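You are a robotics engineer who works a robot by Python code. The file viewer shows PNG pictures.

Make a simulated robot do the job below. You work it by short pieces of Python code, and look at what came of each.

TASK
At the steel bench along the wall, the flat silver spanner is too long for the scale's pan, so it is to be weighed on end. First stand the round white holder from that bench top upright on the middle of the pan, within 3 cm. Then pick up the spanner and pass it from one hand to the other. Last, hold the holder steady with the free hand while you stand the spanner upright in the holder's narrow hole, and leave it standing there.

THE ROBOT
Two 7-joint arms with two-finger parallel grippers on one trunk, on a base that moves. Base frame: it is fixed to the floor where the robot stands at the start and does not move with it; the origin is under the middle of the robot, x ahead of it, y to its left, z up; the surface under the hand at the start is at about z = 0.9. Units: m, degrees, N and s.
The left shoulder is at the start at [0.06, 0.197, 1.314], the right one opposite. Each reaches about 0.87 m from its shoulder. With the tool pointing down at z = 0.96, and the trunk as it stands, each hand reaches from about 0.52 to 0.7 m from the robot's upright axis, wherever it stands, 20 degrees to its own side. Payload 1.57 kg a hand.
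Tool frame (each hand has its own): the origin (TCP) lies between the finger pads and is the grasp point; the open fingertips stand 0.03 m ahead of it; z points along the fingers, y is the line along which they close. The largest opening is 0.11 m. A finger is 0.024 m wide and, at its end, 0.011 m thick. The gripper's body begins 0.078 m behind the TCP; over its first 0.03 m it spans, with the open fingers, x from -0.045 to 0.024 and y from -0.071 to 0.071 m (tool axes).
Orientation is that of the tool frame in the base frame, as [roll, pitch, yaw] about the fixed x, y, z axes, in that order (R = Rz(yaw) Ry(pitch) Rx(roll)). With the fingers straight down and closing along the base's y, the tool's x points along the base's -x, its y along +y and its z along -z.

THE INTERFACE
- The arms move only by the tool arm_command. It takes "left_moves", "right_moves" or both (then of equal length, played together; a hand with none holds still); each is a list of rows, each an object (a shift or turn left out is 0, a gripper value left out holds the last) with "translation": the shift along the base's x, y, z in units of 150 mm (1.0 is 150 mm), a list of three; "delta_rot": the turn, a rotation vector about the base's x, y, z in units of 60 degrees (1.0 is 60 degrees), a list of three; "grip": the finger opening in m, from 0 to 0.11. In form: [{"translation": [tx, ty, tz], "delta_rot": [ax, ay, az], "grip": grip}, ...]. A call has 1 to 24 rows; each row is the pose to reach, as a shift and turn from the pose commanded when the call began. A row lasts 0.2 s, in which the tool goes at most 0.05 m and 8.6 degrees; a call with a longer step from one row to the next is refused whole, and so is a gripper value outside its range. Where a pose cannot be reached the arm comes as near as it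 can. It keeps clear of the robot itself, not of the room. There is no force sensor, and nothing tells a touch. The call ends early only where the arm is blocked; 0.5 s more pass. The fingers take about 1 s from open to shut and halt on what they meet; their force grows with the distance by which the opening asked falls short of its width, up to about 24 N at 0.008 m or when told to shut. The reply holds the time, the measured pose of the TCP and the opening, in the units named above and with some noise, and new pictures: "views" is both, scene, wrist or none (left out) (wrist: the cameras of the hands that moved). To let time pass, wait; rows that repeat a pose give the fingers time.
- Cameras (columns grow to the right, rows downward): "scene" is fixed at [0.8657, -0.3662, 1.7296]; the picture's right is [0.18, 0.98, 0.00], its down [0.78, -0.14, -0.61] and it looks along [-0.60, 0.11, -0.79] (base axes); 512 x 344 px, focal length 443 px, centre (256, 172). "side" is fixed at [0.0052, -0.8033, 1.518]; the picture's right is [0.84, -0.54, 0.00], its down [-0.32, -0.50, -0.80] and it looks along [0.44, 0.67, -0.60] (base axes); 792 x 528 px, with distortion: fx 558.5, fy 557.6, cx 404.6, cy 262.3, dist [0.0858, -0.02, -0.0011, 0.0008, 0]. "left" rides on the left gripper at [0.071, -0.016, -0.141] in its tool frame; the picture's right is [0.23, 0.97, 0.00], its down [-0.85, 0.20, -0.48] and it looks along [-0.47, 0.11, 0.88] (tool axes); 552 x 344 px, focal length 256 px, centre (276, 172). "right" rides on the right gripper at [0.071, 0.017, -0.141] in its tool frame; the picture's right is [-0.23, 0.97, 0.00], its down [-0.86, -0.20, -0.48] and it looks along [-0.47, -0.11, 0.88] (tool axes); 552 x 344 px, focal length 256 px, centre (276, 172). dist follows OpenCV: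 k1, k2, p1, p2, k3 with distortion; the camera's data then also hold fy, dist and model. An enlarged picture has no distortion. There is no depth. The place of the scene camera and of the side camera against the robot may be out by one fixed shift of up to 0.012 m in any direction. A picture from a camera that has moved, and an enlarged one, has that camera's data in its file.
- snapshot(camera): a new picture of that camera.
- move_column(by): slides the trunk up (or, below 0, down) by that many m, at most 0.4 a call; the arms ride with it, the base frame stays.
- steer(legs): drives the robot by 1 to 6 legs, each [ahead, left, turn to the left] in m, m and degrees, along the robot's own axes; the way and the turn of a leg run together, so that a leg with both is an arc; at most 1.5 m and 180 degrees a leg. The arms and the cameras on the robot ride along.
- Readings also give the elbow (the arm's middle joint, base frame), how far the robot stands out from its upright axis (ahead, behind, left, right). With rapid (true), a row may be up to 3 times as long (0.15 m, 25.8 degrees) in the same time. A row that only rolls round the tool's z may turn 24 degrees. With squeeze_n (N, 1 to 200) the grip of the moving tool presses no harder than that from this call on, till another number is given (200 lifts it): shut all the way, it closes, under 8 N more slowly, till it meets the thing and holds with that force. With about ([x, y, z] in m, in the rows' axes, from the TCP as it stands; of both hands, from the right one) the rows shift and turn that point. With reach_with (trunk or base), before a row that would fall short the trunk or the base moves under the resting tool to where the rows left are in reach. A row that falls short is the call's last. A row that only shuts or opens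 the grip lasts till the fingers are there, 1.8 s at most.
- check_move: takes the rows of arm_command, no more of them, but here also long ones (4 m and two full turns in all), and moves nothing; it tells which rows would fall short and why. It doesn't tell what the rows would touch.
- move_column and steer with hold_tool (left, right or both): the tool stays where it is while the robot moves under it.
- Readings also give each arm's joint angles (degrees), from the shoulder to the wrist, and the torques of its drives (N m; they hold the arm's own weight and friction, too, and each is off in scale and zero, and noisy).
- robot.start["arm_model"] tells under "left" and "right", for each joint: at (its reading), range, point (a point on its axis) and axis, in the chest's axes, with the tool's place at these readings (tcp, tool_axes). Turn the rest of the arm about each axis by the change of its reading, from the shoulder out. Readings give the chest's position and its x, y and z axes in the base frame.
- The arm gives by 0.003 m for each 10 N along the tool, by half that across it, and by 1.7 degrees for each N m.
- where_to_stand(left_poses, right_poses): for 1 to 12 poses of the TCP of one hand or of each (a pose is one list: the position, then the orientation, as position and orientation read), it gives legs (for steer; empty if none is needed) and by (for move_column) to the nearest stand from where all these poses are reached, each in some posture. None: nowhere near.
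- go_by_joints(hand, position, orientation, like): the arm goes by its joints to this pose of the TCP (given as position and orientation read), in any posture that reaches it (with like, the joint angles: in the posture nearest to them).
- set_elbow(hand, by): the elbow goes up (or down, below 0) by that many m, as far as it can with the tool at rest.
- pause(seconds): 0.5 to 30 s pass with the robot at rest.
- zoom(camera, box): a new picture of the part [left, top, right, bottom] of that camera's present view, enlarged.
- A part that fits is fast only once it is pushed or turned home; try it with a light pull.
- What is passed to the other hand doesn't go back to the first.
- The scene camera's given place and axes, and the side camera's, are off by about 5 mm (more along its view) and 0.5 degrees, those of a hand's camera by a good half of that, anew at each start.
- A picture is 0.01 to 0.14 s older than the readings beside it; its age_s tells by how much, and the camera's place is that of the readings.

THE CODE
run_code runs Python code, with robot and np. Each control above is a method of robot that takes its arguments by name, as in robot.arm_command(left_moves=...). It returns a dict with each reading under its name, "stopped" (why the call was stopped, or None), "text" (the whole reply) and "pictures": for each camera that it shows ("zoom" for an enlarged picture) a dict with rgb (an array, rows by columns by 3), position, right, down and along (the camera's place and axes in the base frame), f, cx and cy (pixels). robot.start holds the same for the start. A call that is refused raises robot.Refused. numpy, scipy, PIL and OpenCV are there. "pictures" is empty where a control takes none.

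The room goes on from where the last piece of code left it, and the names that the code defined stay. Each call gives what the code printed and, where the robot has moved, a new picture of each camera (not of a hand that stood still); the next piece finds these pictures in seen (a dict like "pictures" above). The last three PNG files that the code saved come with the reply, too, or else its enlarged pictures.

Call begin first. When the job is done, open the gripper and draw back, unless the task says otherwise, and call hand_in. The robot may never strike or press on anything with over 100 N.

Request:
begin()

```text
The code runs in /workdir/runs/start0.
time: 0.0
left_position: [0.4453, -0.0729, 1.2211]
left_orientation: [179.9, -0.1, 180.0]
left_finger_gap: 0.1098
left_joint angles: [-36.1, 27.4, -1.4, 89.0, 0.7, 63.6, 34.6]
left_joint torques: [-0.83, -13.08, -0.77, -5.4, -0.11, -0.3, -0.09]
left_elbow: [0.1996, 0.095, 1.572]
right_position: [0.3561, -0.4364, 1.2107]
right_orientation: [179.9, 0.0, -179.9]
right_finger_gap: 0.1099
right_joint angles: [21.6, 13.8, -19.5, 112.7, 5.6, 54.3, -43.9]
right_joint torques: [-0.33, -10.2, -0.82, -5.34, -0.1, -0.07, 0.01]
right_elbow: [0.1565, -0.245, 1.6101]
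trunk travel left (down, up): [-0.809, 0.181]
robot x, y, heading: [-0.0026, -0.0068, 0.2]
stands out: [0.497, 0.29, 0.289, 0.507]
chest position: [0.0027, -0.0029, 1.3126]
chest axes: [[1.0, 0.0, -0.0018], [0.0, 1.0, 0.0017], [0.0018, -0.0017, 1.0]]
at 0 s; pictures: scene, right, left, side
```

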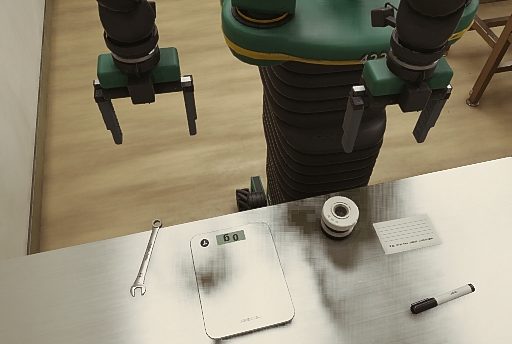

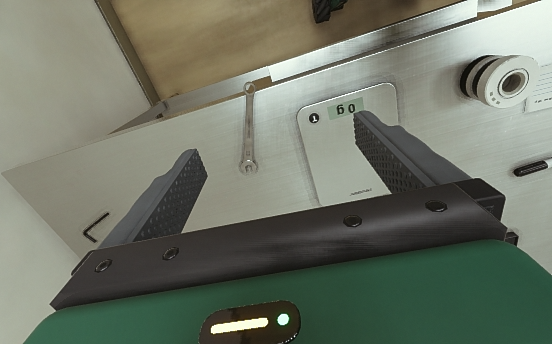

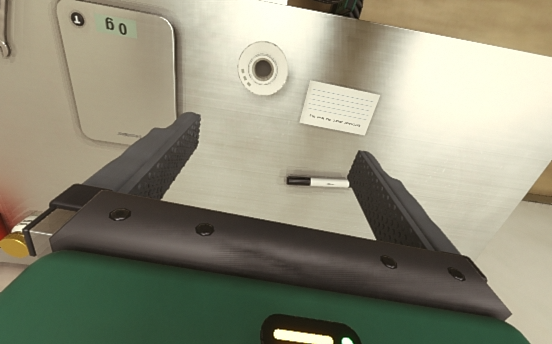

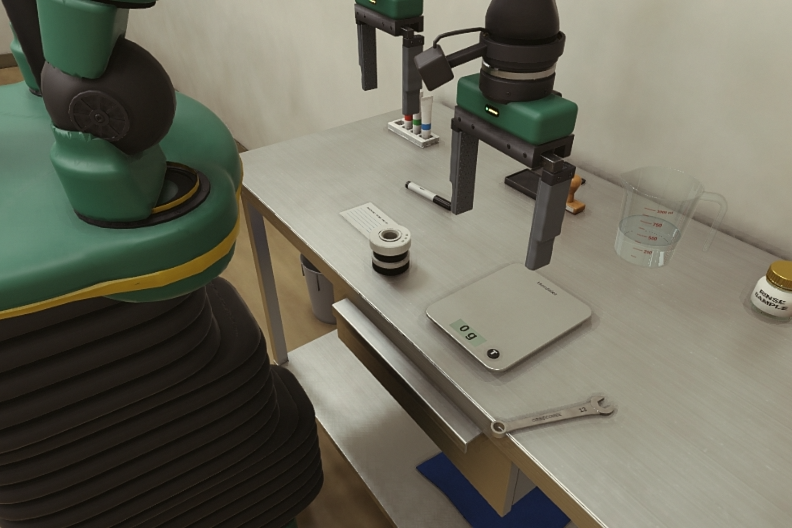

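```python
print(robot.start.keys())
for k,v in robot.start['pictures'].items():
    print(k,{a:(b if a!='rgb' else b.shape) for a,b in v.items()})
print(robot.start['arm_model'])
from PIL import Image
def sv(p,name): Image.fromarray(p['rgb']).save(name)
z1=robot.zoom(camera='side',box=[340,200,440,290]); sv(z1['pictures']['zoom'],'z1.png')
z2=robot.zoom(camera='side',box=[470,360,640,470]); sv(z2['pictures']['zoom'],'z2.png')
z3=robot.zoom(camera='scene',box=[300,180,400,260]); sv(z3['pictures']['zoom'],'z3.png')
print({a:(b if a!='rgb' else b.shape) for a,b in z1['pictures']['zoom'].items()})
```

```text
dict_keys(['stopped', 'text', 'time', 'left_position', 'left_orientation', 'left_finger_gap', 'left_joint angles', 'left_joint torques', 'left_elbow', 'right_position', 'right_orientation', 'right_finger_gap', 'right_joint angles', 'right_joint torques', 'right_elbow', 'trunk travel left (down, up)', 'robot x, y, heading', 'stands out', 'chest position', 'chest axes', 'pictures', 'arm_model'])
scene {'position': array([ 0.8657, -0.3662,  1.7296]), 'right': array([0.176 , 0.9844, 0.    ]), 'down': array([ 0.7825, -0.1399, -0.6067]), 'along': array([-0.5972,  0.1068, -0.7949]), 'f': 442.7, 'cx': 256.0, 'cy': 172.0, 'age_s': 0.026, 'rgb': (344, 512, 3)}
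right {'position': array([ 0.2838, -0.4199,  1.3503]), 'right': array([0.2267, 0.9739, 0.0021]), 'down': array([ 0.8552, -0.2001,  0.4781]), 'along': array([ 0.466 , -0.1066, -0.8783]), 'f': 255.6, 'cx': 276.0, 'cy': 172.0, 'age_s': 0.048, 'rgb': (344, 552, 3)}
left {'position': array([ 0.3729, -0.0894,  1.3636]), 'right': array([-0.2265,  0.974 ,  0.0021]), 'down': array([0.8561, 0.198 , 0.4774]), 'along': array([ 0.4646,  0.1098, -0.8787]), 'f': 255.6, 'cx': 276.0, 'cy': 172.0, 'age_s': 0.038, 'rgb': (344, 552, 3)}
side {'position': array([ 0.0052, -0.8033,  1.518 ]), 'right': array([ 0.8396, -0.5432,  0.    ]), 'down': array([-0.3247, -0.5019, -0.8017]), 'along': array([ 0.4355,  0.6731, -0.5978]), 'f': 558.5, 'cx': 404.6, 'cy': 262.3, 'fy': 557.6, 'dist': array([ 0.0858, -0.02  , -0.0011,  0.0008,  0.    ]), 'model': 'radial', 'age_s': 0.029, 'rgb': (528, 792, 3)}
{'left': {'at': [-36.12, 27.37, -1.38, 88.99, 0.71, 63.58, 34.58], 'range': [[-129.0, 129.0], [-18.0, 155.0], [-147.0, 147.0], [2.0, 147.0], [-164.0, 164.0], [-115.0, 115.0], [-172.0, 172.0]], 'point': [[0.0578, 0.1992, -0.0993], [0.0576, 0.1994, 0.0007], [0.092, 0.1743, 0.0836], [0.1984, 0.0978, 0.2607], [0.2842, 0.0381, 0.2488], [0.4396, -0.0691, 0.1559], [0.4398, -0.0692, 0.0859]], 'axis': [[-0.0018, 0.0017, 1.0], [0.5896, 0.8077, -0.0003], [-0.3697, 0.2695, -0.8892], [0.5721, 0.8201, 0.0107], [-0.7385, 0.5094, 0.4417], [0.5676, 0.8233, -0.0004], [-0.0027, 0.0024, 1.0]], 'slides': [False, False, False, False, False, False, False], 'tcp': [0.4402, -0.0696, -0.0871], 'tool_axes': [[-1.0, 0.0, -0.0027], [0.0, 1.0, -0.0024], [0.0027, -0.0024, -1.0]]}, 'right': {'at': [21.64, 13.78, -19.47, 112.75, 5.63, 54.3, -43.87], 'range': [[-129.0, 129.0], [-18.0, 155.0], [-147.0, 147.0], [2.0, 147.0], [-164.0, 164.0],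 [-115.0, 115.0], [-172.0, 172.0]], 'point': [[0.0578, -0.1951, -0.0986], [0.0576, -0.195, 0.0014], [0.0781, -0.203, 0.092], [0.1517, -0.2447, 0.2954], [0.227, -0.3123, 0.2666], [0.3505, -0.431, 0.1445], [0.3507, -0.4311, 0.0745]], 'axis': [[0.0018, -0.0017, -1.0], [0.3688, 0.9295, -0.0009], [0.2196, -0.0862, 0.9718], [0.6487, 0.7569, -0.0795], [0.5871, -0.5641, -0.5806], [0.6931, 0.7209, 0.0004], [0.0028, -0.0022, -1.0]], 'slides': [False, False, False, False, False, False, False], 'tcp': [0.3512, -0.4315, -0.0985], 'tool_axes': [[-1.0, 0.0, -0.0028], [0.0, 1.0, -0.0022], [0.0028, -0.0022, -1.0]]}}
{'position': array([ 0.0052, -0.8033,  1.518 ]), 'right': array([ 0.8396, -0.5432,  0.    ]), 'down': array([-0.3247, -0.5019, -0.8017]), 'along': array([ 0.4355,  0.6731, -0.5978]), 'f': 3249.0, 'cx': 480.8, 'cy': 362.2, 'age_s': 0.029, 'rgb': (524, 792, 3)}
at 0 s; pictures: z1.png, z2.png, z3.png
```

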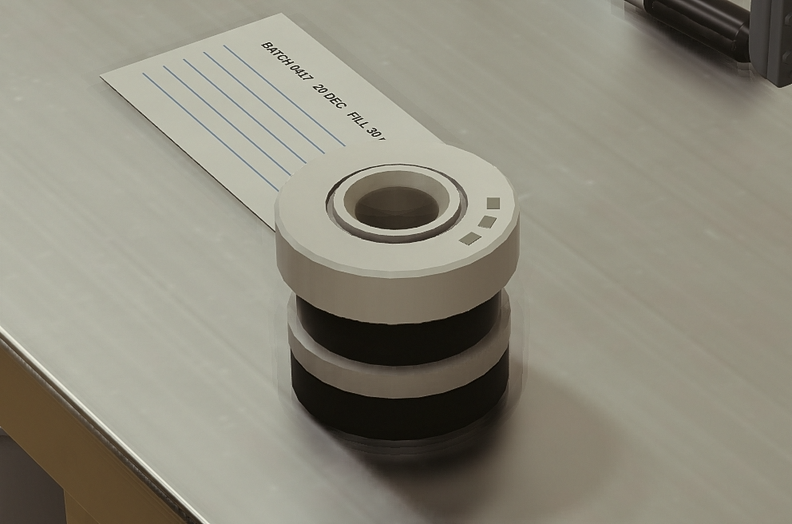

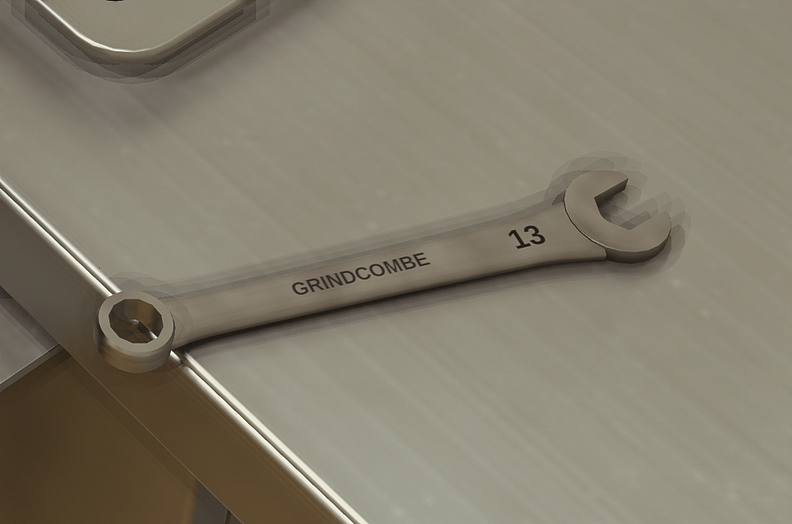

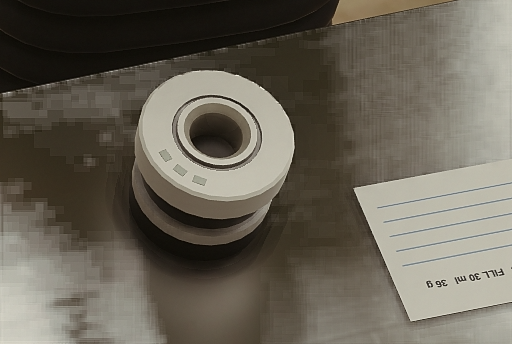

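```python
import cv2
from scipy.spatial.transform import Rotation as Rot
def ray(p,u,v):
    if 'dist' in p and p.get('dist') is not None:
        K=np.array([[p['f'],0,p['cx']],[0,p.get('fy',p['f']),p['cy']],[0,0,1.]])
        x,y=cv2.undistortPoints(np.array([[[u,v]]],float),K,np.array(p['dist']))[0,0]
    else:
        x=(u-p['cx'])/p['f'];y=(v-p['cy'])/p['f']
    d=p['along']+x*p['right']+y*p['down']
    return np.array(p['position']),d/np.linalg.norm(d)
def onz(p,u,v,z):
    o,d=ray(p,u,v); return o+d*(z-o[2])/d[2]
def tri(*obs):
    A=np.zeros((3,3));b=np.zeros(3);rs=[]
    for p,u,v in obs:
        o,d=ray(p,u,v);M=np.eye(3)-np.outer(d,d);A+=M;b+=M@o;rs.append((o,d))
    X=np.linalg.solve(A,b)
    return X,[round(float(np.linalg.norm(np.cross(X-o,d))),4) for o,d in rs]
def proj(p,X):
    q=np.array(X)-p['position'];x=q@p['right']/(q@p['along']);y=q@p['down']/(q@p['along'])
    if 'dist' in p and p.get('dist') is not None:
        k1,k2,p1,p2,k3=p['dist'];r2=x*x+y*y;k=1+k1*r2+k2*r2*r2
        x,y=x*k+2*p1*x*y+p2*(r2+2*x*x),y*k+p1*(r2+2*y*y)+2*p2*x*y
    return np.array([p['cx']+p['f']*x,p['cy']+p.get('fy',p['f'])*y])
def zm(cam,box,name=None):
    p=robot.zoom(camera=cam,box=[int(b) for b in box])['pictures']['zoom']
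    if name: sv(p,name)
    return p
np.set_printoptions(precision=4,suppress=True)
S0=robot.start['pictures']
Z1=z1['pictures']['zoom'];Z2=z2['pictures']['zoom'];Z3=z3['pictures']['zoom']
Z4=zm('scene',[90,205,210,310],'z4.png')
Z5=zm('left',[210,25,320,110],'z5.png')
Z6=zm('right',[190,70,320,185],'z6.png')
print(tri((Z1,398,199),(Z3,216,129),(S0['left'],262.5,68)))
```

```text
(array([ 0.4222, -0.1054,  0.9709]), [0.0046, 0.0071, 0.0083])
at 0 s; pictures: z4.png, z5.png, z6.png
```

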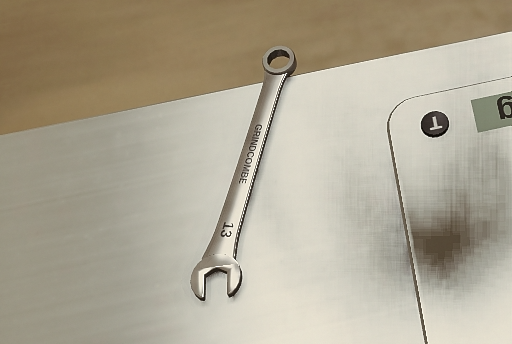

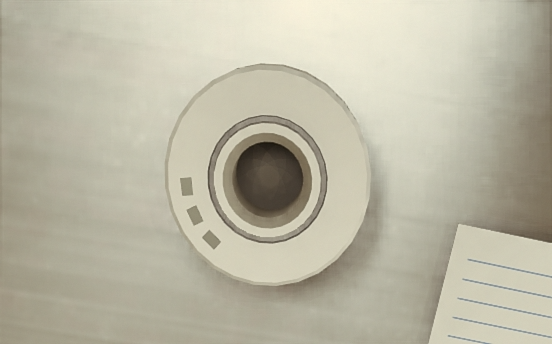

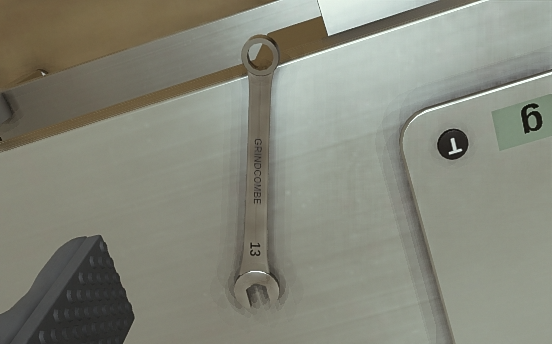

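```python
print('hole',tri((Z1,398,199),(Z3,215,129),(Z5,267,180)))
print('hole hands',tri((S0['right'],513,83),(Z5,267,180)))
print('ring',tri((Z2,134,319),(Z4,279,59),(Z6,260,54)))
for a,b in [((Z2,134,319),(Z4,279,59)),((Z2,134,319),(Z6,260,54)),((Z4,279,59),(Z6,260,54))]: print(tri(a,b))
print('jaw throat',tri((Z2,596,204),(Z4,217,267),(Z6,257,284)))
print('T',tri((S0['side'],493.5,353.5),(Z4,434,124),(Z6,453,144),(S0['left'],77,19)))
print('T hands',tri((Z6,453,144),(S0['left'],77,19)))
for z in (0.9,0.905,0.91):
  print(z,onz(Z6,260,54,z),onz(Z6,257,284,z),onz(Z4,279,59,z),onz(Z4,217,267,z),onz(Z2,134,319,z),onz(Z2,596,204,z))
Z7=zm('scene',[170,205,320,344],'z7.png')
Z8=zm('side',[410,245,610,385],'z8.png')
Z9=zm('left',[40,0,210,160],'z9.png')
```

```text
hole (array([ 0.4228, -0.1053,  0.971 ]), [0.004, 0.0079, 0.0086])
hole hands (array([ 0.4237, -0.0972,  0.9619]), [0.001, 0.001])
ring (array([ 0.3524, -0.4847,  0.9146]), [0.0024, 0.0036, 0.0054])
(array([ 0.3522, -0.4879,  0.9168]), [0.0001, 0.0001])
(array([ 0.3553, -0.4818,  0.9071]), [0.0027, 0.0027])
(array([ 0.3518, -0.4836,  0.9158]), [0.0044, 0.0044])
jaw throat (array([ 0.489 , -0.5263,  0.9143]), [0.0022, 0.0041, 0.0058])
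T (array([ 0.4233, -0.3877,  0.921 ]), [0.0045, 0.007, 0.0034, 0.0062])
T hands (array([ 0.4236, -0.3837,  0.9173]), [0.0016, 0.0016])
0.9 [ 0.3541 -0.4813  0.9   ] [ 0.495  -0.5236  0.9   ] [ 0.3415 -0.4904  0.9   ] [ 0.4807 -0.5332  0.9   ] [ 0.362  -0.4792  0.9   ] [ 0.5018 -0.5216  0.9   ]
0.905 [ 0.3534 -0.4806  0.905 ] [ 0.4926 -0.5224  0.905 ] [ 0.3447 -0.4896  0.905 ] [ 0.483  -0.5322  0.905 ] [ 0.3591 -0.4818  0.905 ] [ 0.4978 -0.5239  0.905 ]
0.91 [ 0.3526 -0.48    0.91  ] [ 0.4903 -0.5213  0.91  ] [ 0.3479 -0.4889  0.91  ] [ 0.4854 -0.5312  0.91  ] [ 0.3562 -0.4845  0.91  ] [ 0.4938 -0.5261  0.91  ]
at 0 s; pictures: z7.png, z8.png, z9.png
```

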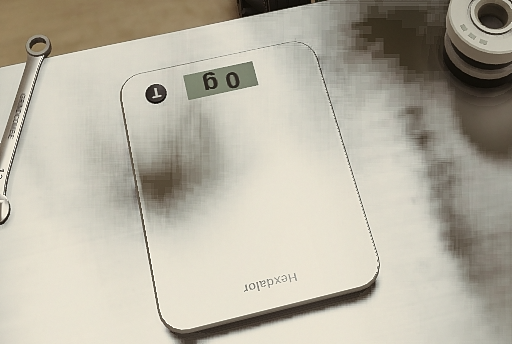

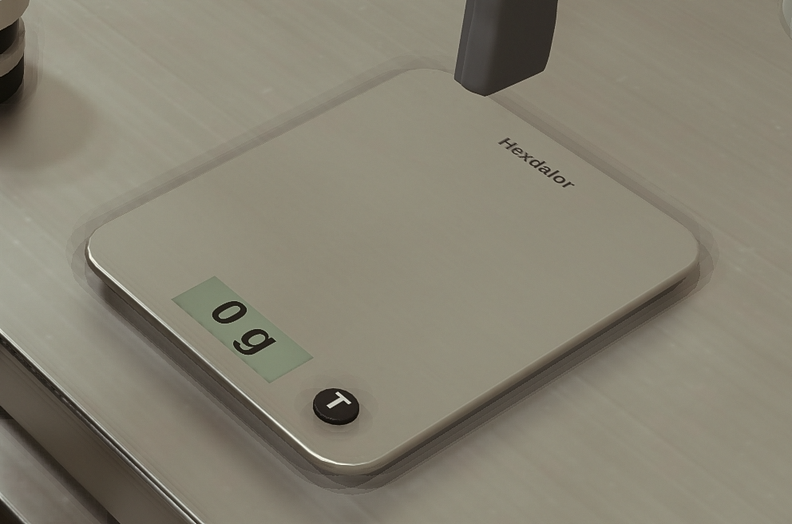

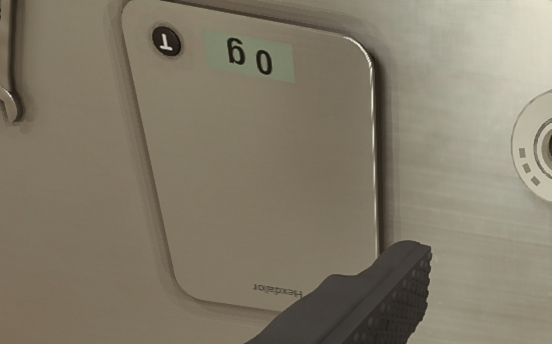

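```python
from PIL import ImageDraw
def projN(p,X):
    q=X-p['position'];w=q@p['along'];x=q@p['right']/w;y=q@p['down']/w
    if 'dist' in p and p.get('dist') is not None:
        k1,k2,p1,p2,k3=p['dist'];r2=x*x+y*y;k=1+k1*r2+k2*r2*r2
        x,y=x*k+2*p1*x*y+p2*(r2+2*x*x),y*k+p1*(r2+2*y*y)+2*p2*x*y
    return p['cx']+p['f']*x,p['cy']+p.get('fy',p['f'])*y
def ortho(p,z,xr,yr,res=0.0005,step=0.02,name=None):
    # image: up = +x, left = +y
    xs=np.arange(xr[1],xr[0],-res);ys=np.arange(yr[1],yr[0],-res)
    X,Y=np.meshgrid(xs,ys,indexing='ij');P=np.stack([X,Y,np.full_like(X,z)],-1)
    u,v=projN(p,P)
    im=cv2.remap(p['rgb'],u.astype(np.float32),v.astype(np.float32),cv2.INTER_LINEAR)
    im=Image.fromarray(im);d=ImageDraw.Draw(im)
    if step:
        for x in np.arange(np.ceil(xr[0]/step)*step,xr[1],step):
            r=(xr[1]-x)/res
            d.line([(0,r),(im.size[0],r)],fill=(255,0,0),width=1) if False else None
            d.text((2,r-5),'%.3f'%x,fill=(255,255,0))
            for y in np.arange(np.ceil(yr[0]/step)*step,yr[1],step):
                c=(yr[1]-y)/res;d.line([(c-2,r),(c+2,r)],fill=(255,0,0));d.line([(c,r-2),(c,r+2)],fill=(255,0,0))
        for i,y in enumerate(np.arange(np.ceil(yr[0]/step)*step,yr[1],step)):
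            c=(yr[1]-y)/res;d.text((c-14,2+10*(i%2)),'%.3f'%y,fill=(255,255,0))
    if name: im.save(name)
    return im
def hcat(ims,name):
    W=sum(i.size[0] for i in ims);H=max(i.size[1] for i in ims);o=Image.new('RGB',(W,H));x=0
    for i in ims:o.paste(i,(x,0));x+=i.size[0]
    o.save(name)
hcat([ortho(p,0.917,(0.37,0.65),(-0.44,-0.2),0.0006) for p in (Z7,Z8,Z9)],'o1.png')
hcat([ortho(p,0.906,(0.32,0.54),(-0.57,-0.44),0.0004) for p in (Z4,Z2,Z6)],'o2.png')
hcat([ortho(p,0.962,(0.37,0.48),(-0.15,-0.05),0.0003,0.01) for p in (Z3,Z1,Z5)],'o3.png')
```

```text
at 0 s; pictures: o1.png, o2.png, o3.png
```

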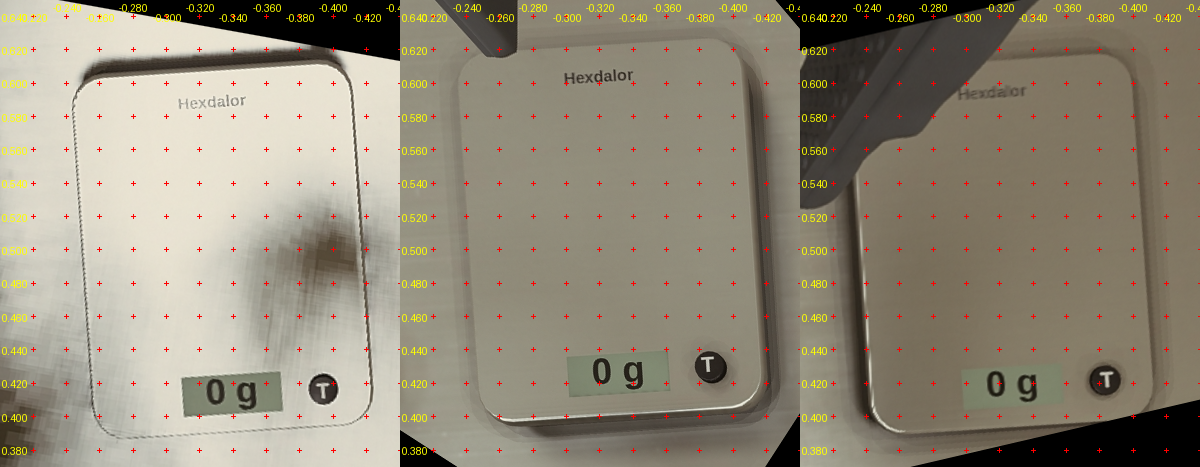

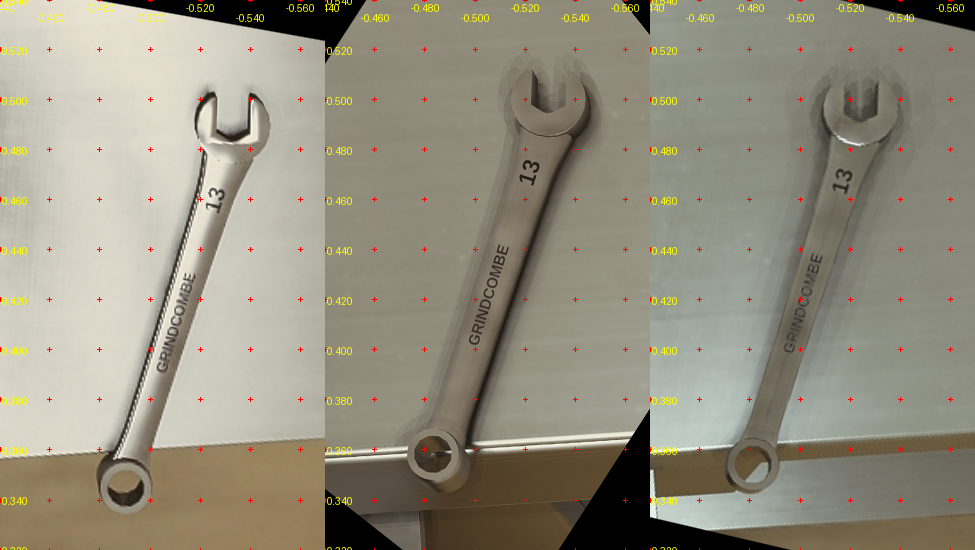

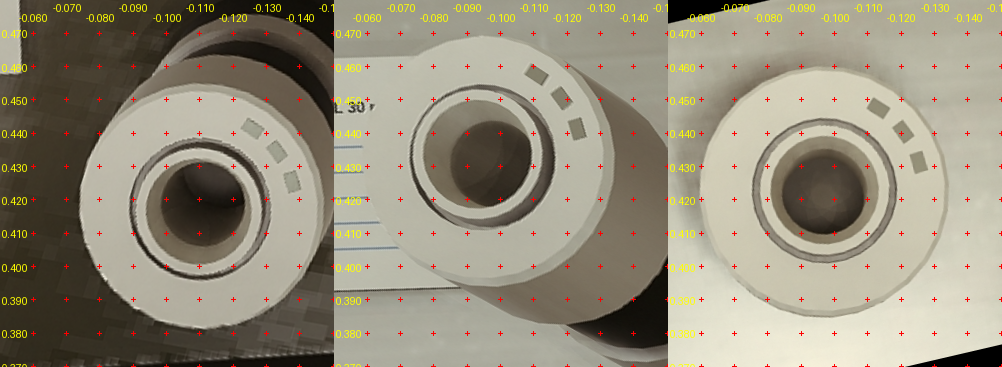

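```python
from scipy.spatial.transform import Slerp
ST=dict(robot.start)
def upd(r):
    for k,v in r.items():
        if k not in('pictures','text'): ST[k]=v
    return r
def pose(h): return np.array(ST[h+'_position'],float),Rot.from_euler('xyz',ST[h+'_orientation'],degrees=True)
def RZY(z,y):
    z=np.array(z,float);z/=np.linalg.norm(z);y=np.array(y,float);y-=z*(y@z);y/=np.linalg.norm(y)
    return Rot.from_matrix(np.stack([np.cross(y,z),y,z],1))
def down(yaw=0): return Rot.from_euler('z',yaw,degrees=True)*RZY([0,0,-1],[0,1,0])
def mkrows(h,p=None,R=None,grip=None,step=0.035,astep=6.5,n=None,ease=True):
    p0,R0=pose(h)
    dp=np.zeros(3) if p is None else np.array(p)-p0
    rv=np.zeros(3) if R is None else (R*R0.inv()).as_rotvec(degrees=True)
    if n is None:
        n=max(1,int(np.ceil(max(np.linalg.norm(dp)/step,np.linalg.norm(rv)/astep))))
    rows=[]
    for i in range(1,n+1):
        s=i/n
        if ease and n>2: s=0.55*s+0.45*(1-np.cos(np.pi*s))/2
        r={'translation':list(map(float,dp*s/0.15)),'delta_rot':list(map(float,rv*s/60))}
        if grip is not None:r['grip']=grip
        rows.append(r)
    return rows
def show(h):
    print(h,np.array(ST[h+'_position']),ST[h+'_orientation'],'gap',ST[h+'_finger_gap'],'q',ST[h+'_joint angles'])
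def mv(h,p=None,R=None,grip=None,step=0.035,astep=6.5,quiet=False,**kw):
    for it in range(3):
        rows=mkrows(h,p,R,grip,step,astep)
        r=upd(robot.arm_command(**{h+'_moves':rows[:24]},**kw))
        if r['stopped']: print('STOPPED',r['stopped']);break
        if len(rows)<=24:break
    if not quiet: show(h)
    return r
def chk(h,p,R=None):
    r=robot.check_move(**{h+'_moves':mkrows(h,p,R,n=1)})
    return r['text']
def eul(R): return [float(a) for a in R.as_euler('xyz',degrees=True)]
def P6(p,R): return [float(a) for a in p]+eul(R)
print('wall',onz(S0['scene'],38,150,0),onz(S0['scene'],48,10,0))
print(chk('left',[0.423,-0.097,0.96],down()))
print(chk('left',[0.508,-0.323,0.98],down()))
print(chk('right',[0.508,-0.323,0.98],down()))
print(chk('right',[0.42,-0.50,0.93],down(-16)))
print(robot.where_to_stand(left_poses=[P6([0.423,-0.097,0.96],down()),P6([0.508,-0.323,0.98],down()),P6([0.508,-0.323,1.17],down())],right_poses=[P6([0.42,-0.50,0.93],down(-16)),P6([0.508,-0.323,0.955],RZY([0.4,0.8,-0.5],[-0.8,0.4,0]))])['text'])
```

```text
wall [-0.7689 -1.2053  0.    ] [-2.0515 -1.2856  0.    ]
every row is in reach
left hand would fall short: row 1 (row 1: the arm would meet the robot's body; short by 0.122 m and 0.0 degrees; no clear posture reaches the last pose from here; it does with the base 0.0 m ahead and -0.2 to the left; with reach_with the robot looks for a place from which the rows are in reach)
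every row is in reach
every row is in reach
legs: [[0.075, -0.225, 0.0]]
by: 0.0
at 0 s; pictures: scene, side
```

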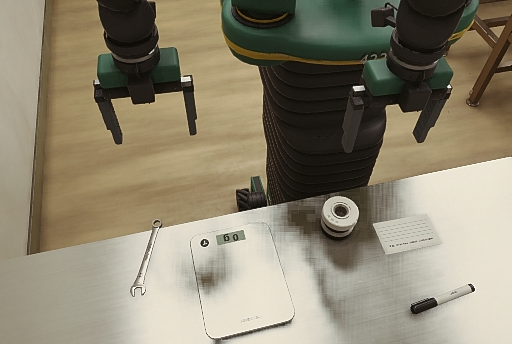

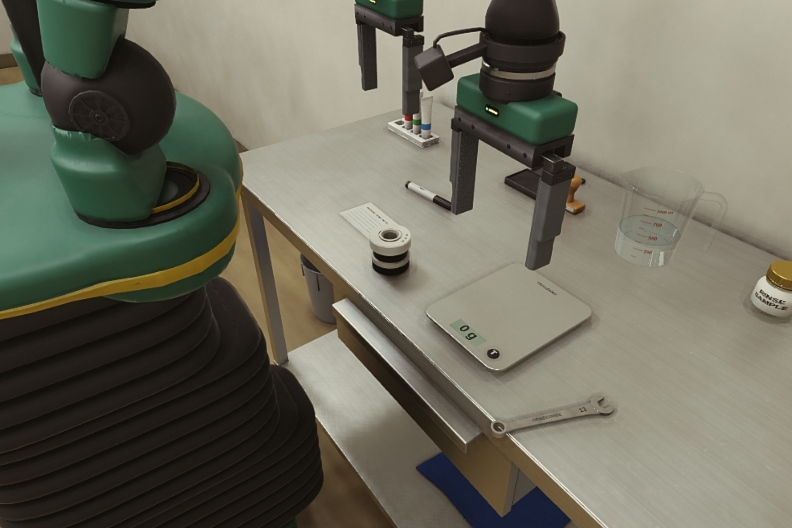

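```python
r=upd(robot.steer(legs=[[0,-0.25,0]]))
print(r['text'])
for k,v in r['pictures'].items(): print(k,v['position'],v['along'])
```

```text
time: 2.1
left_position: [0.4492, -0.0965, 1.2275]
left_orientation: [-179.9, 0.1, -179.2]
left_finger_gap: 0.1098
left_joint angles: [-35.8, 27.7, -1.6, 87.8, 0.5, 64.5, 35.1]
left_joint torques: [-1.54, -12.77, -0.16, -5.07, -0.08, -0.39, -0.14]
left_elbow: [0.2008, 0.0595, 1.5743]
right_position: [0.356, -0.4647, 1.2141]
right_orientation: [-179.6, 0.0, -180.0]
right_finger_gap: 0.1099
right_joint angles: [21.9, 14.3, -19.6, 112.2, 5.8, 54.3, -44.4]
right_joint torques: [-0.07, -10.53, -1.2, -5.18, -0.2, -0.13, 0.16]
right_elbow: [0.1565, -0.2841, 1.6066]
trunk travel left (down, up): [-0.809, 0.181]
robot x, y, heading: [0.0007, -0.0326, 0.1]
stands out: [0.5, 0.291, 0.298, 0.501]
chest position: [0.0024, -0.0253, 1.3133]
chest axes: [[1.0, -0.0008, -0.0012], [0.0008, 1.0, -0.0064], [0.0012, 0.0064, 1.0]]
stopped in leg 1: the robot was blocked; the commanded pose is now the measured one
scene [ 0.8657 -0.3662  1.7296] [-0.5972  0.1068 -0.7949]
at 2 s; pictures: scene, right, left, side
```

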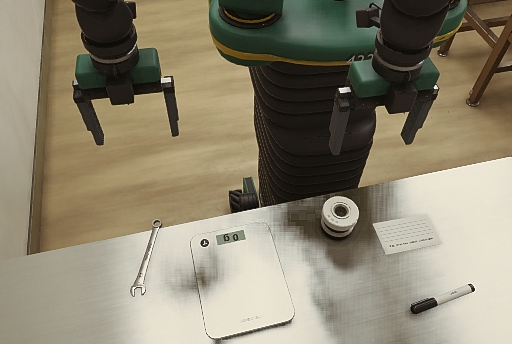

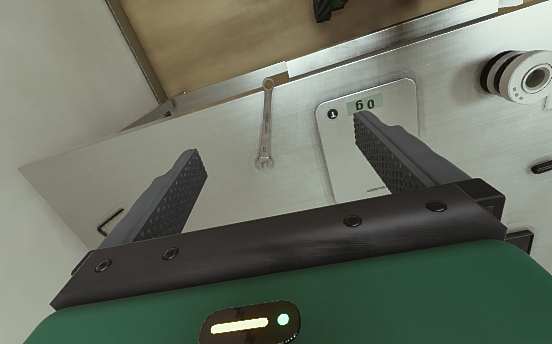

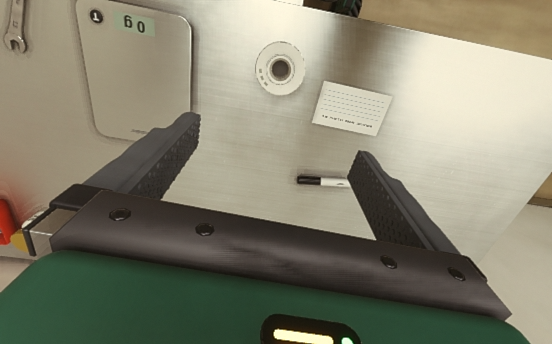

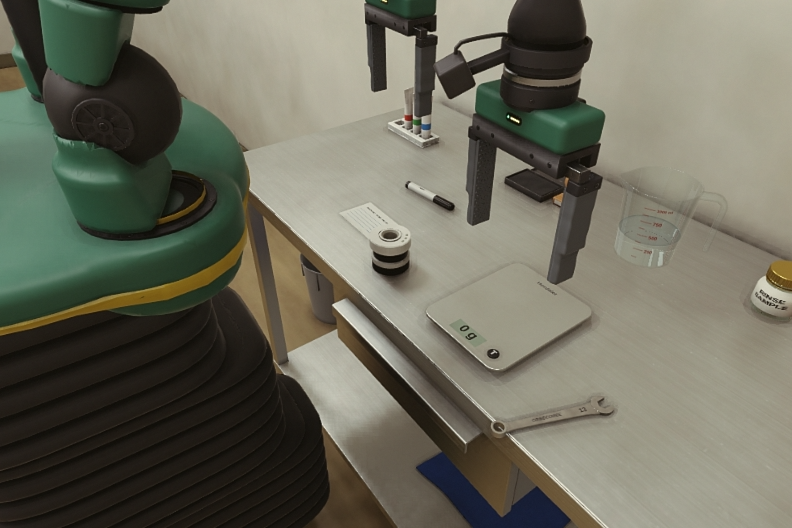

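```python
a=zm('right',[120,0,420,130],'z1.png')
b=zm('scene',[170,130,330,240],'z2.png')
c=zm('side',[230,300,640,528],'z3.png')
r=upd(robot.pause(seconds=1.0));print(r['text'])
```

```text
time: 3.1
left_position: [0.4496, -0.0995, 1.226]
left_orientation: [179.9, 0.1, -179.1]
left_finger_gap: 0.1098
left_joint angles: [-36.1, 27.9, -1.6, 87.4, 0.4, 64.7, 35.4]
left_joint torques: [-1.35, -12.65, -0.48, -5.56, -0.18, -0.28, -0.06]
left_elbow: [0.2032, 0.0603, 1.5703]
right_position: [0.3569, -0.4669, 1.2114]
right_orientation: [-179.7, -0.1, -180.0]
right_finger_gap: 0.1099
right_joint angles: [22.2, 14.7, -19.6, 111.9, 6.1, 54.4, -44.8]
right_joint torques: [0.6, -9.99, -1.23, -5.42, 0.01, -0.12, 0.01]
right_elbow: [0.1598, -0.2828, 1.6052]
trunk travel left (down, up): [-0.809, 0.181]
robot x, y, heading: [-0.0023, -0.0361, -0.0]
stands out: [0.501, 0.29, 0.296, 0.505]
chest position: [0.0042, -0.0278, 1.3134]
chest axes: [[1.0, -0.0006, -0.002], [0.0006, 1.0, -0.0042], [0.002, 0.0042, 1.0]]
at 3 s; pictures: scene, left, side, z1.png, z2.png, z3.png
```

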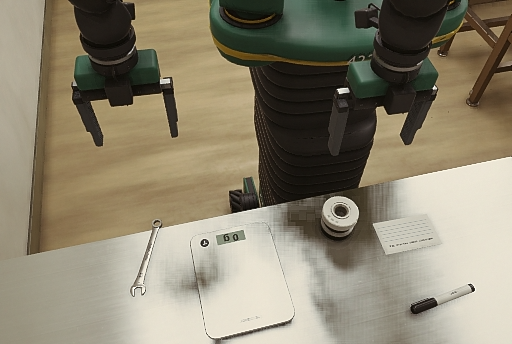

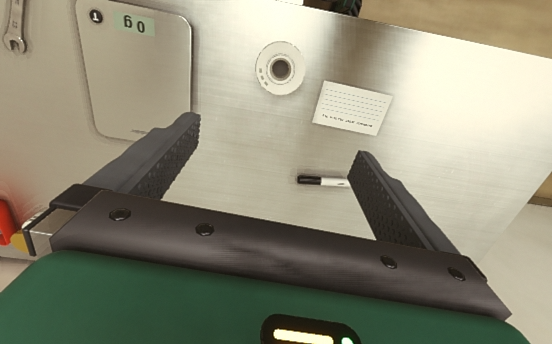

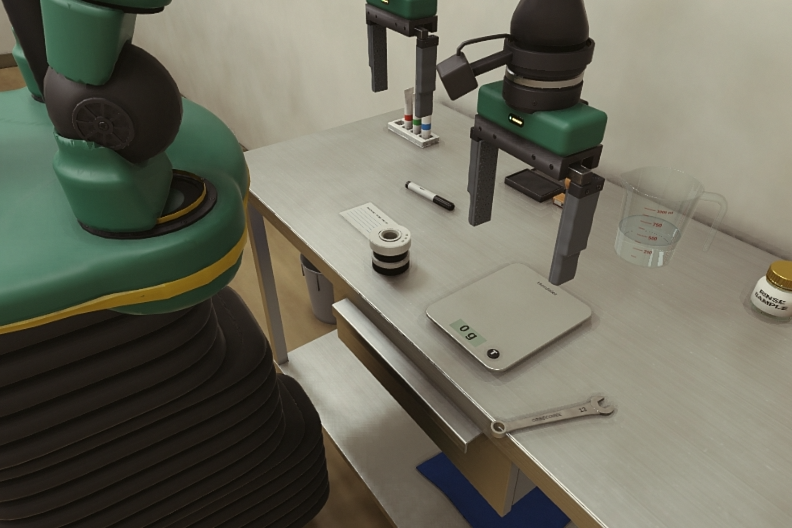

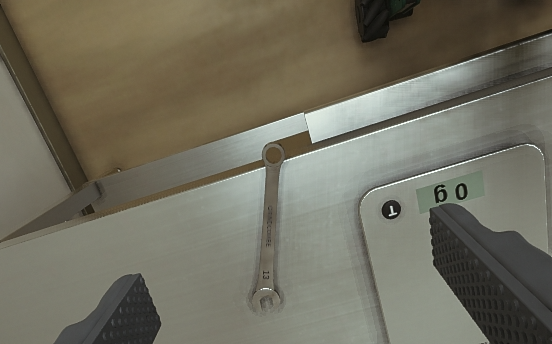

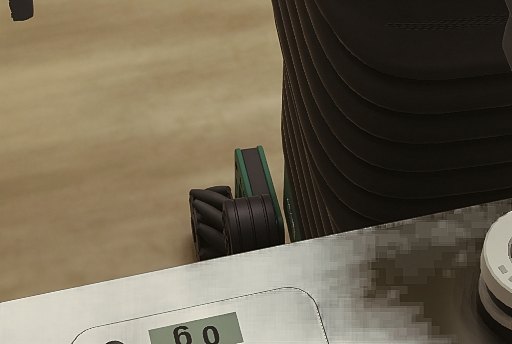

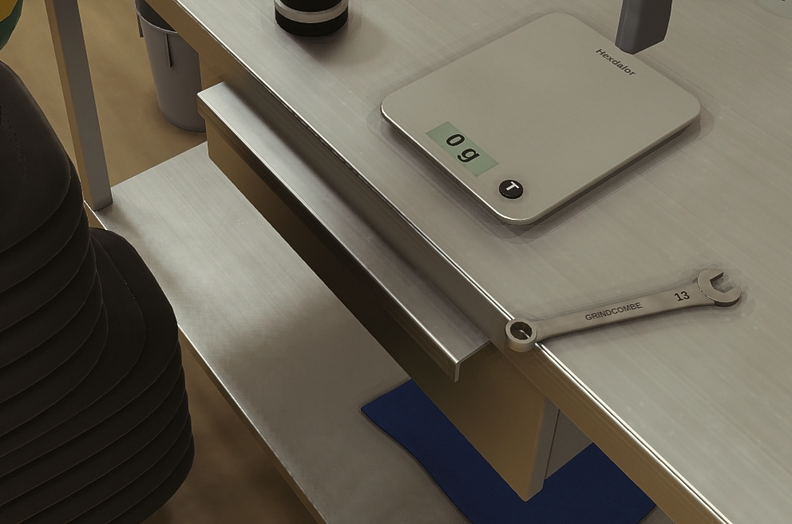

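```python
sd=seen['side']
for (u,v) in [(330,480),(300,385),(278,372),(249,200),(235,290)]:
    o,d=ray(sd,u,v)
    print((u,v),[np.round(o+d*(y-o[1])/d[1],3) for y in(-0.25,-0.15,-0.03)])
print('handle',onz(sd,335,305,0.86),onz(sd,467,447,0.86))
Rt=Rot.from_euler('y',35,degrees=True)*down()
print(Rt.as_matrix())
print(chk('right',[0.36,-0.467,1.21],Rt))
r=mv('right',[0.36,-0.467,1.21],Rt)
print(r['text'])
```

```text
(330, 480) [array([ 0.205, -0.25 ,  0.608]), array([ 0.242, -0.15 ,  0.443]), array([ 0.285, -0.03 ,  0.246])]
(300, 385) [array([ 0.179, -0.25 ,  0.874]), array([ 0.21 , -0.15 ,  0.758]), array([ 0.247, -0.03 ,  0.618])]
(278, 372) [array([ 0.15 , -0.25 ,  0.919]), array([ 0.177, -0.15 ,  0.811]), array([ 0.208, -0.03 ,  0.681])]
(249, 200) [array([ 0.156, -0.25 ,  1.198]), array([ 0.183, -0.15 ,  1.14 ]), array([ 0.216, -0.03 ,  1.07 ])]
(235, 290) [array([ 0.118, -0.25 ,  1.084]), array([ 0.139, -0.15 ,  1.005]), array([ 0.164, -0.03 ,  0.911])]
handle [ 0.3108 -0.1022  0.86  ] [ 0.3275 -0.4607  0.86  ]
[[-0.8192  0.     -0.5736]
 [ 0.      1.      0.    ]
 [ 0.5736  0.     -0.8192]]
every row is in reach
right [ 0.3577 -0.4754  1.2087] [179.5, -34.7, 179.9] gap 0.1099 q [15.6, 38.2, -20.3, 84.6, -6.3, 88.2, -33.1]
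time: 5.4
left_position: [0.4486, -0.1067, 1.2273]
left_orientation: [179.5, 0.1, -179.2]
left_finger_gap: 0.1098
left_joint angles: [-36.0, 27.6, -1.6, 87.9, 0.4, 64.5, 35.2]
left_joint torques: [-0.24, -13.28, -1.0, -5.04, -0.07, -0.36, -0.15]
left_elbow: [0.207, 0.0611, 1.5755]
right_position: [0.3577, -0.4754, 1.2087]
right_orientation: [179.5, -34.7, 179.9]
right_finger_gap: 0.1099
right_joint angles: [15.6, 38.2, -20.3, 84.6, -6.3, 88.2, -33.1]
right_joint torques: [-0.75, -14.27, -1.55, -5.03, -0.37, 0.65, 0.07]
right_elbow: [0.2677, -0.3021, 1.5372]
right joints allow a turn about the tool's z of: [250.0, -180.0]
trunk travel left (down, up): [-0.809, 0.181]
robot x, y, heading: [-0.0003, -0.0345, 0.0]
stands out: [0.558, 0.291, 0.289, 0.513]
chest position: [0.0025, -0.0354, 1.3136]
chest axes: [[1.0, -0.0007, -0.0021], [0.0007, 1.0, 0.0022], [0.0021, -0.0022, 1.0]]
at 5 s; pictures: scene, right, left, side
```

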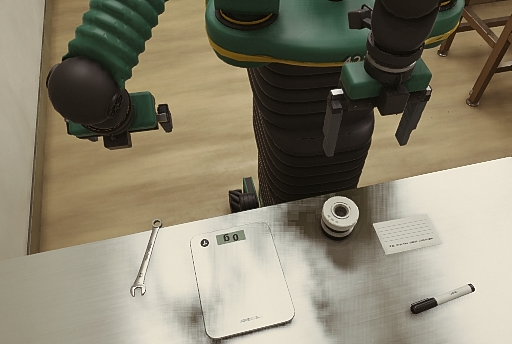

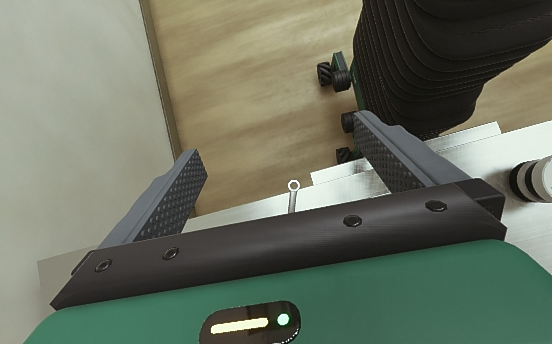

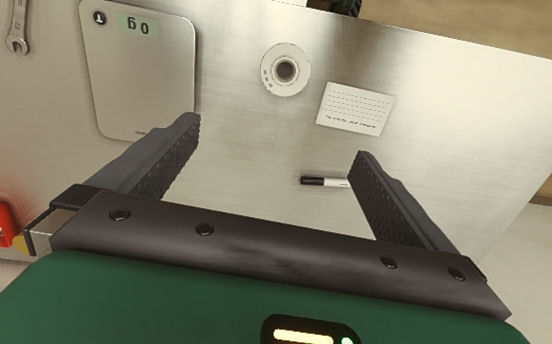

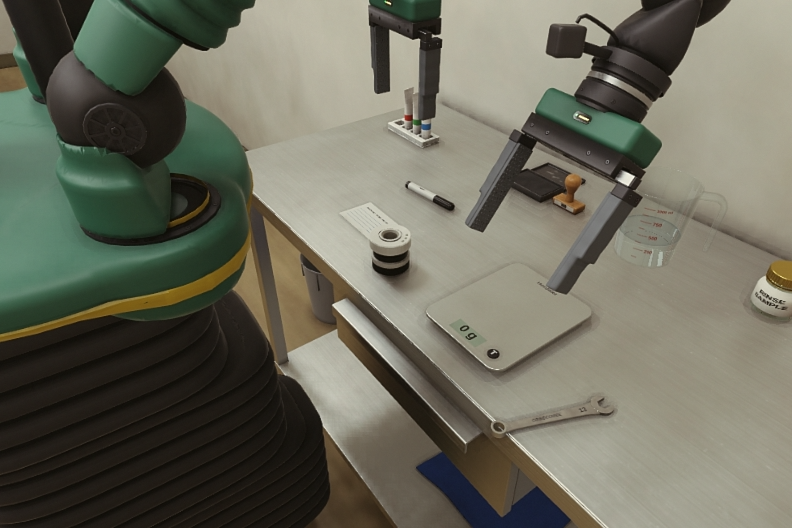

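```python
a=zm('right',[290,30,520,190],'z1.png')
print(chk('left',[0.40,0.05,1.227],Rt))
r=mv('left',[0.40,0.05,1.227],Rt)
print(r['text'])
```

```text
every row is in reach
left [0.3997 0.0505 1.2292] [-179.7, -34.9, -179.8] gap 0.1098 q [-14.4, 33.7, -2.2, 86.0, 8.6, 94.3, 10.6]
time: 7.8
left_position: [0.3997, 0.0505, 1.2292]
left_orientation: [-179.7, -34.9, -179.8]
left_finger_gap: 0.1098
left_joint angles: [-14.4, 33.7, -2.2, 86.0, 8.6, 94.3, 10.6]
left_joint torques: [-0.47, -13.42, -0.97, -4.39, 0.0, 0.38, -0.11]
left_elbow: [0.2538, 0.1158, 1.5543]
right_position: [0.358, -0.475, 1.2087]
right_orientation: [179.5, -34.7, 179.9]
right_finger_gap: 0.1099
right_joint angles: [15.7, 38.3, -20.3, 84.4, -6.3, 88.2, -33.2]
right_joint torques: [-0.28, -14.9, -1.79, -4.63, -0.49, 0.63, 0.01]
right_elbow: [0.2668, -0.3019, 1.5371]
left joints allow a turn about the tool's z of: [230.0, -120.0]
trunk travel left (down, up): [-0.809, 0.181]
robot x, y, heading: [-0.0003, -0.0345, 0.0]
stands out: [0.595, 0.29, 0.289, 0.513]
chest position: [0.0041, -0.0359, 1.3129]
chest axes: [[1.0, -0.0007, -0.0024], [0.0007, 1.0, 0.0012], [0.0024, -0.0012, 1.0]]
at 8 s; pictures: scene, left, side, z1.png
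```

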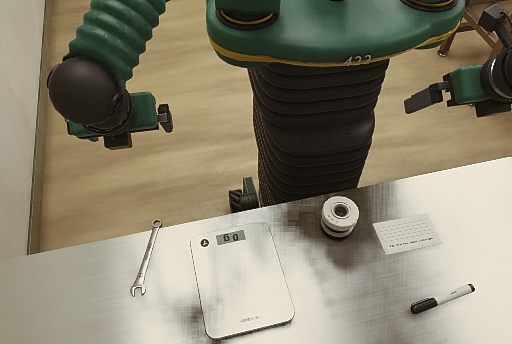

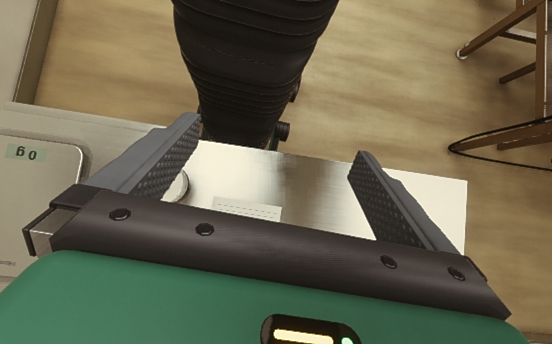

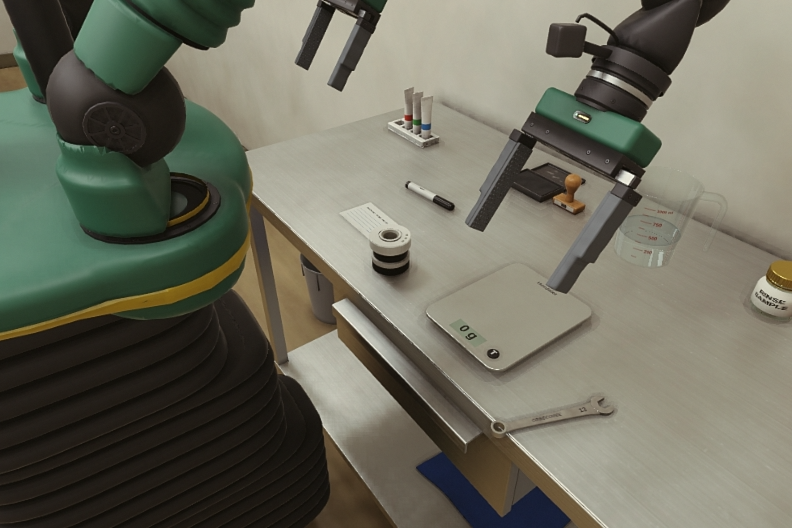

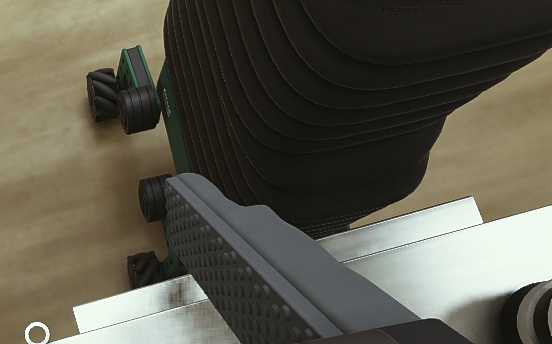

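```python
a=zm('left',[400,60,552,200],'z1.png')
a=zm('left',[170,70,330,170],'z2.png')
a=zm('side',[220,250,460,528],'z3.png')
```

```text
at 8 s; pictures: z1.png, z2.png, z3.png
```

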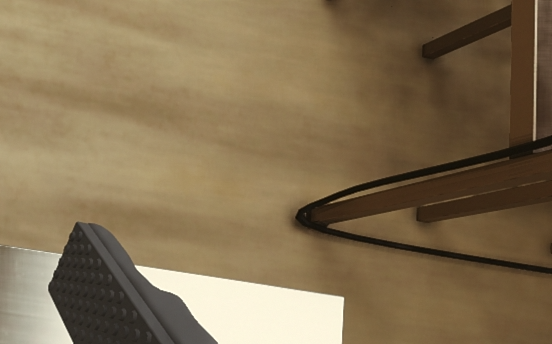

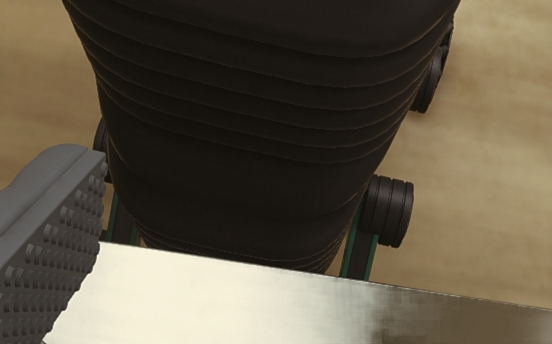

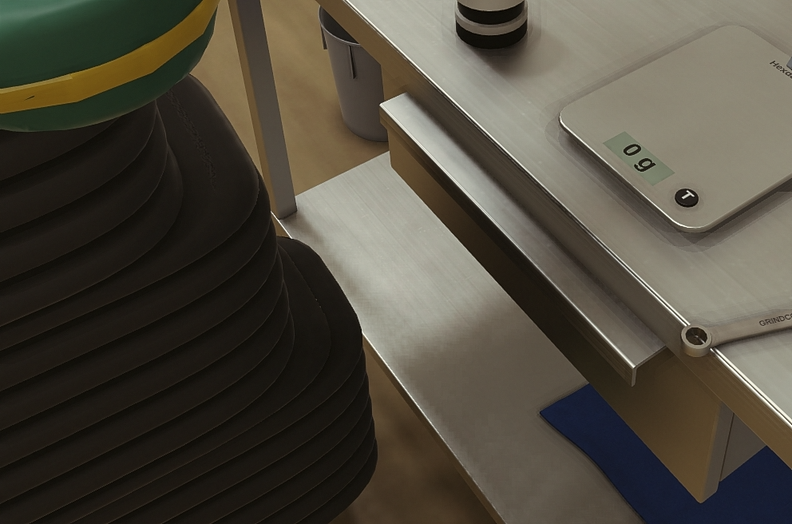

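```python
mv('left',[0.38,0.05,1.22],down()); mv('right',[0.356,-0.47,1.21],down())
r=upd(robot.steer(legs=[[-0.01,-0.08,0]]))
print(r['text'])
```

```text
left [0.3787 0.0502 1.2185] [179.8, 0.0, 179.8] gap 0.1098 q [-21.4, 5.9, -2.0, 120.8, 0.0, 53.2, 19.3]
right [ 0.356  -0.4668  1.2114] [-179.6, -0.4, -179.7] gap 0.1099 q [21.6, 13.8, -18.9, 112.6, 4.8, 54.3, -43.1]
time: 13.4
left_position: [0.371, -0.0516, 1.2189]
left_orientation: [178.9, -0.2, 179.6]
left_finger_gap: 0.1098
left_joint angles: [-22.0, 6.5, -1.6, 120.1, -0.3, 53.6, 20.2]
left_joint torques: [-0.03, -8.55, -1.85, -4.97, -0.3, -0.23, 0.12]
left_elbow: [0.1159, 0.0578, 1.6193]
right_position: [0.3471, -0.57, 1.2045]
right_orientation: [179.1, -0.4, 179.8]
right_finger_gap: 0.1099
right_joint angles: [22.6, 14.8, -19.1, 111.6, 5.7, 54.7, -44.3]
right_joint torques: [-0.77, -10.21, 0.35, -5.86, 0.22, 0.12, -0.16]
right_elbow: [0.1475, -0.3644, 1.606]
trunk travel left (down, up): [-0.809, 0.181]
robot x, y, heading: [-0.0076, -0.1131, -0.4]
stands out: [0.433, 0.303, 0.289, 0.527]
chest position: [-0.0066, -0.1328, 1.3127]
chest axes: [[1.0, -0.001, -0.0026], [0.001, 0.9999, 0.0135], [0.0026, -0.0135, 0.9999]]
at 13 s; pictures: scene, right, left, side
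```

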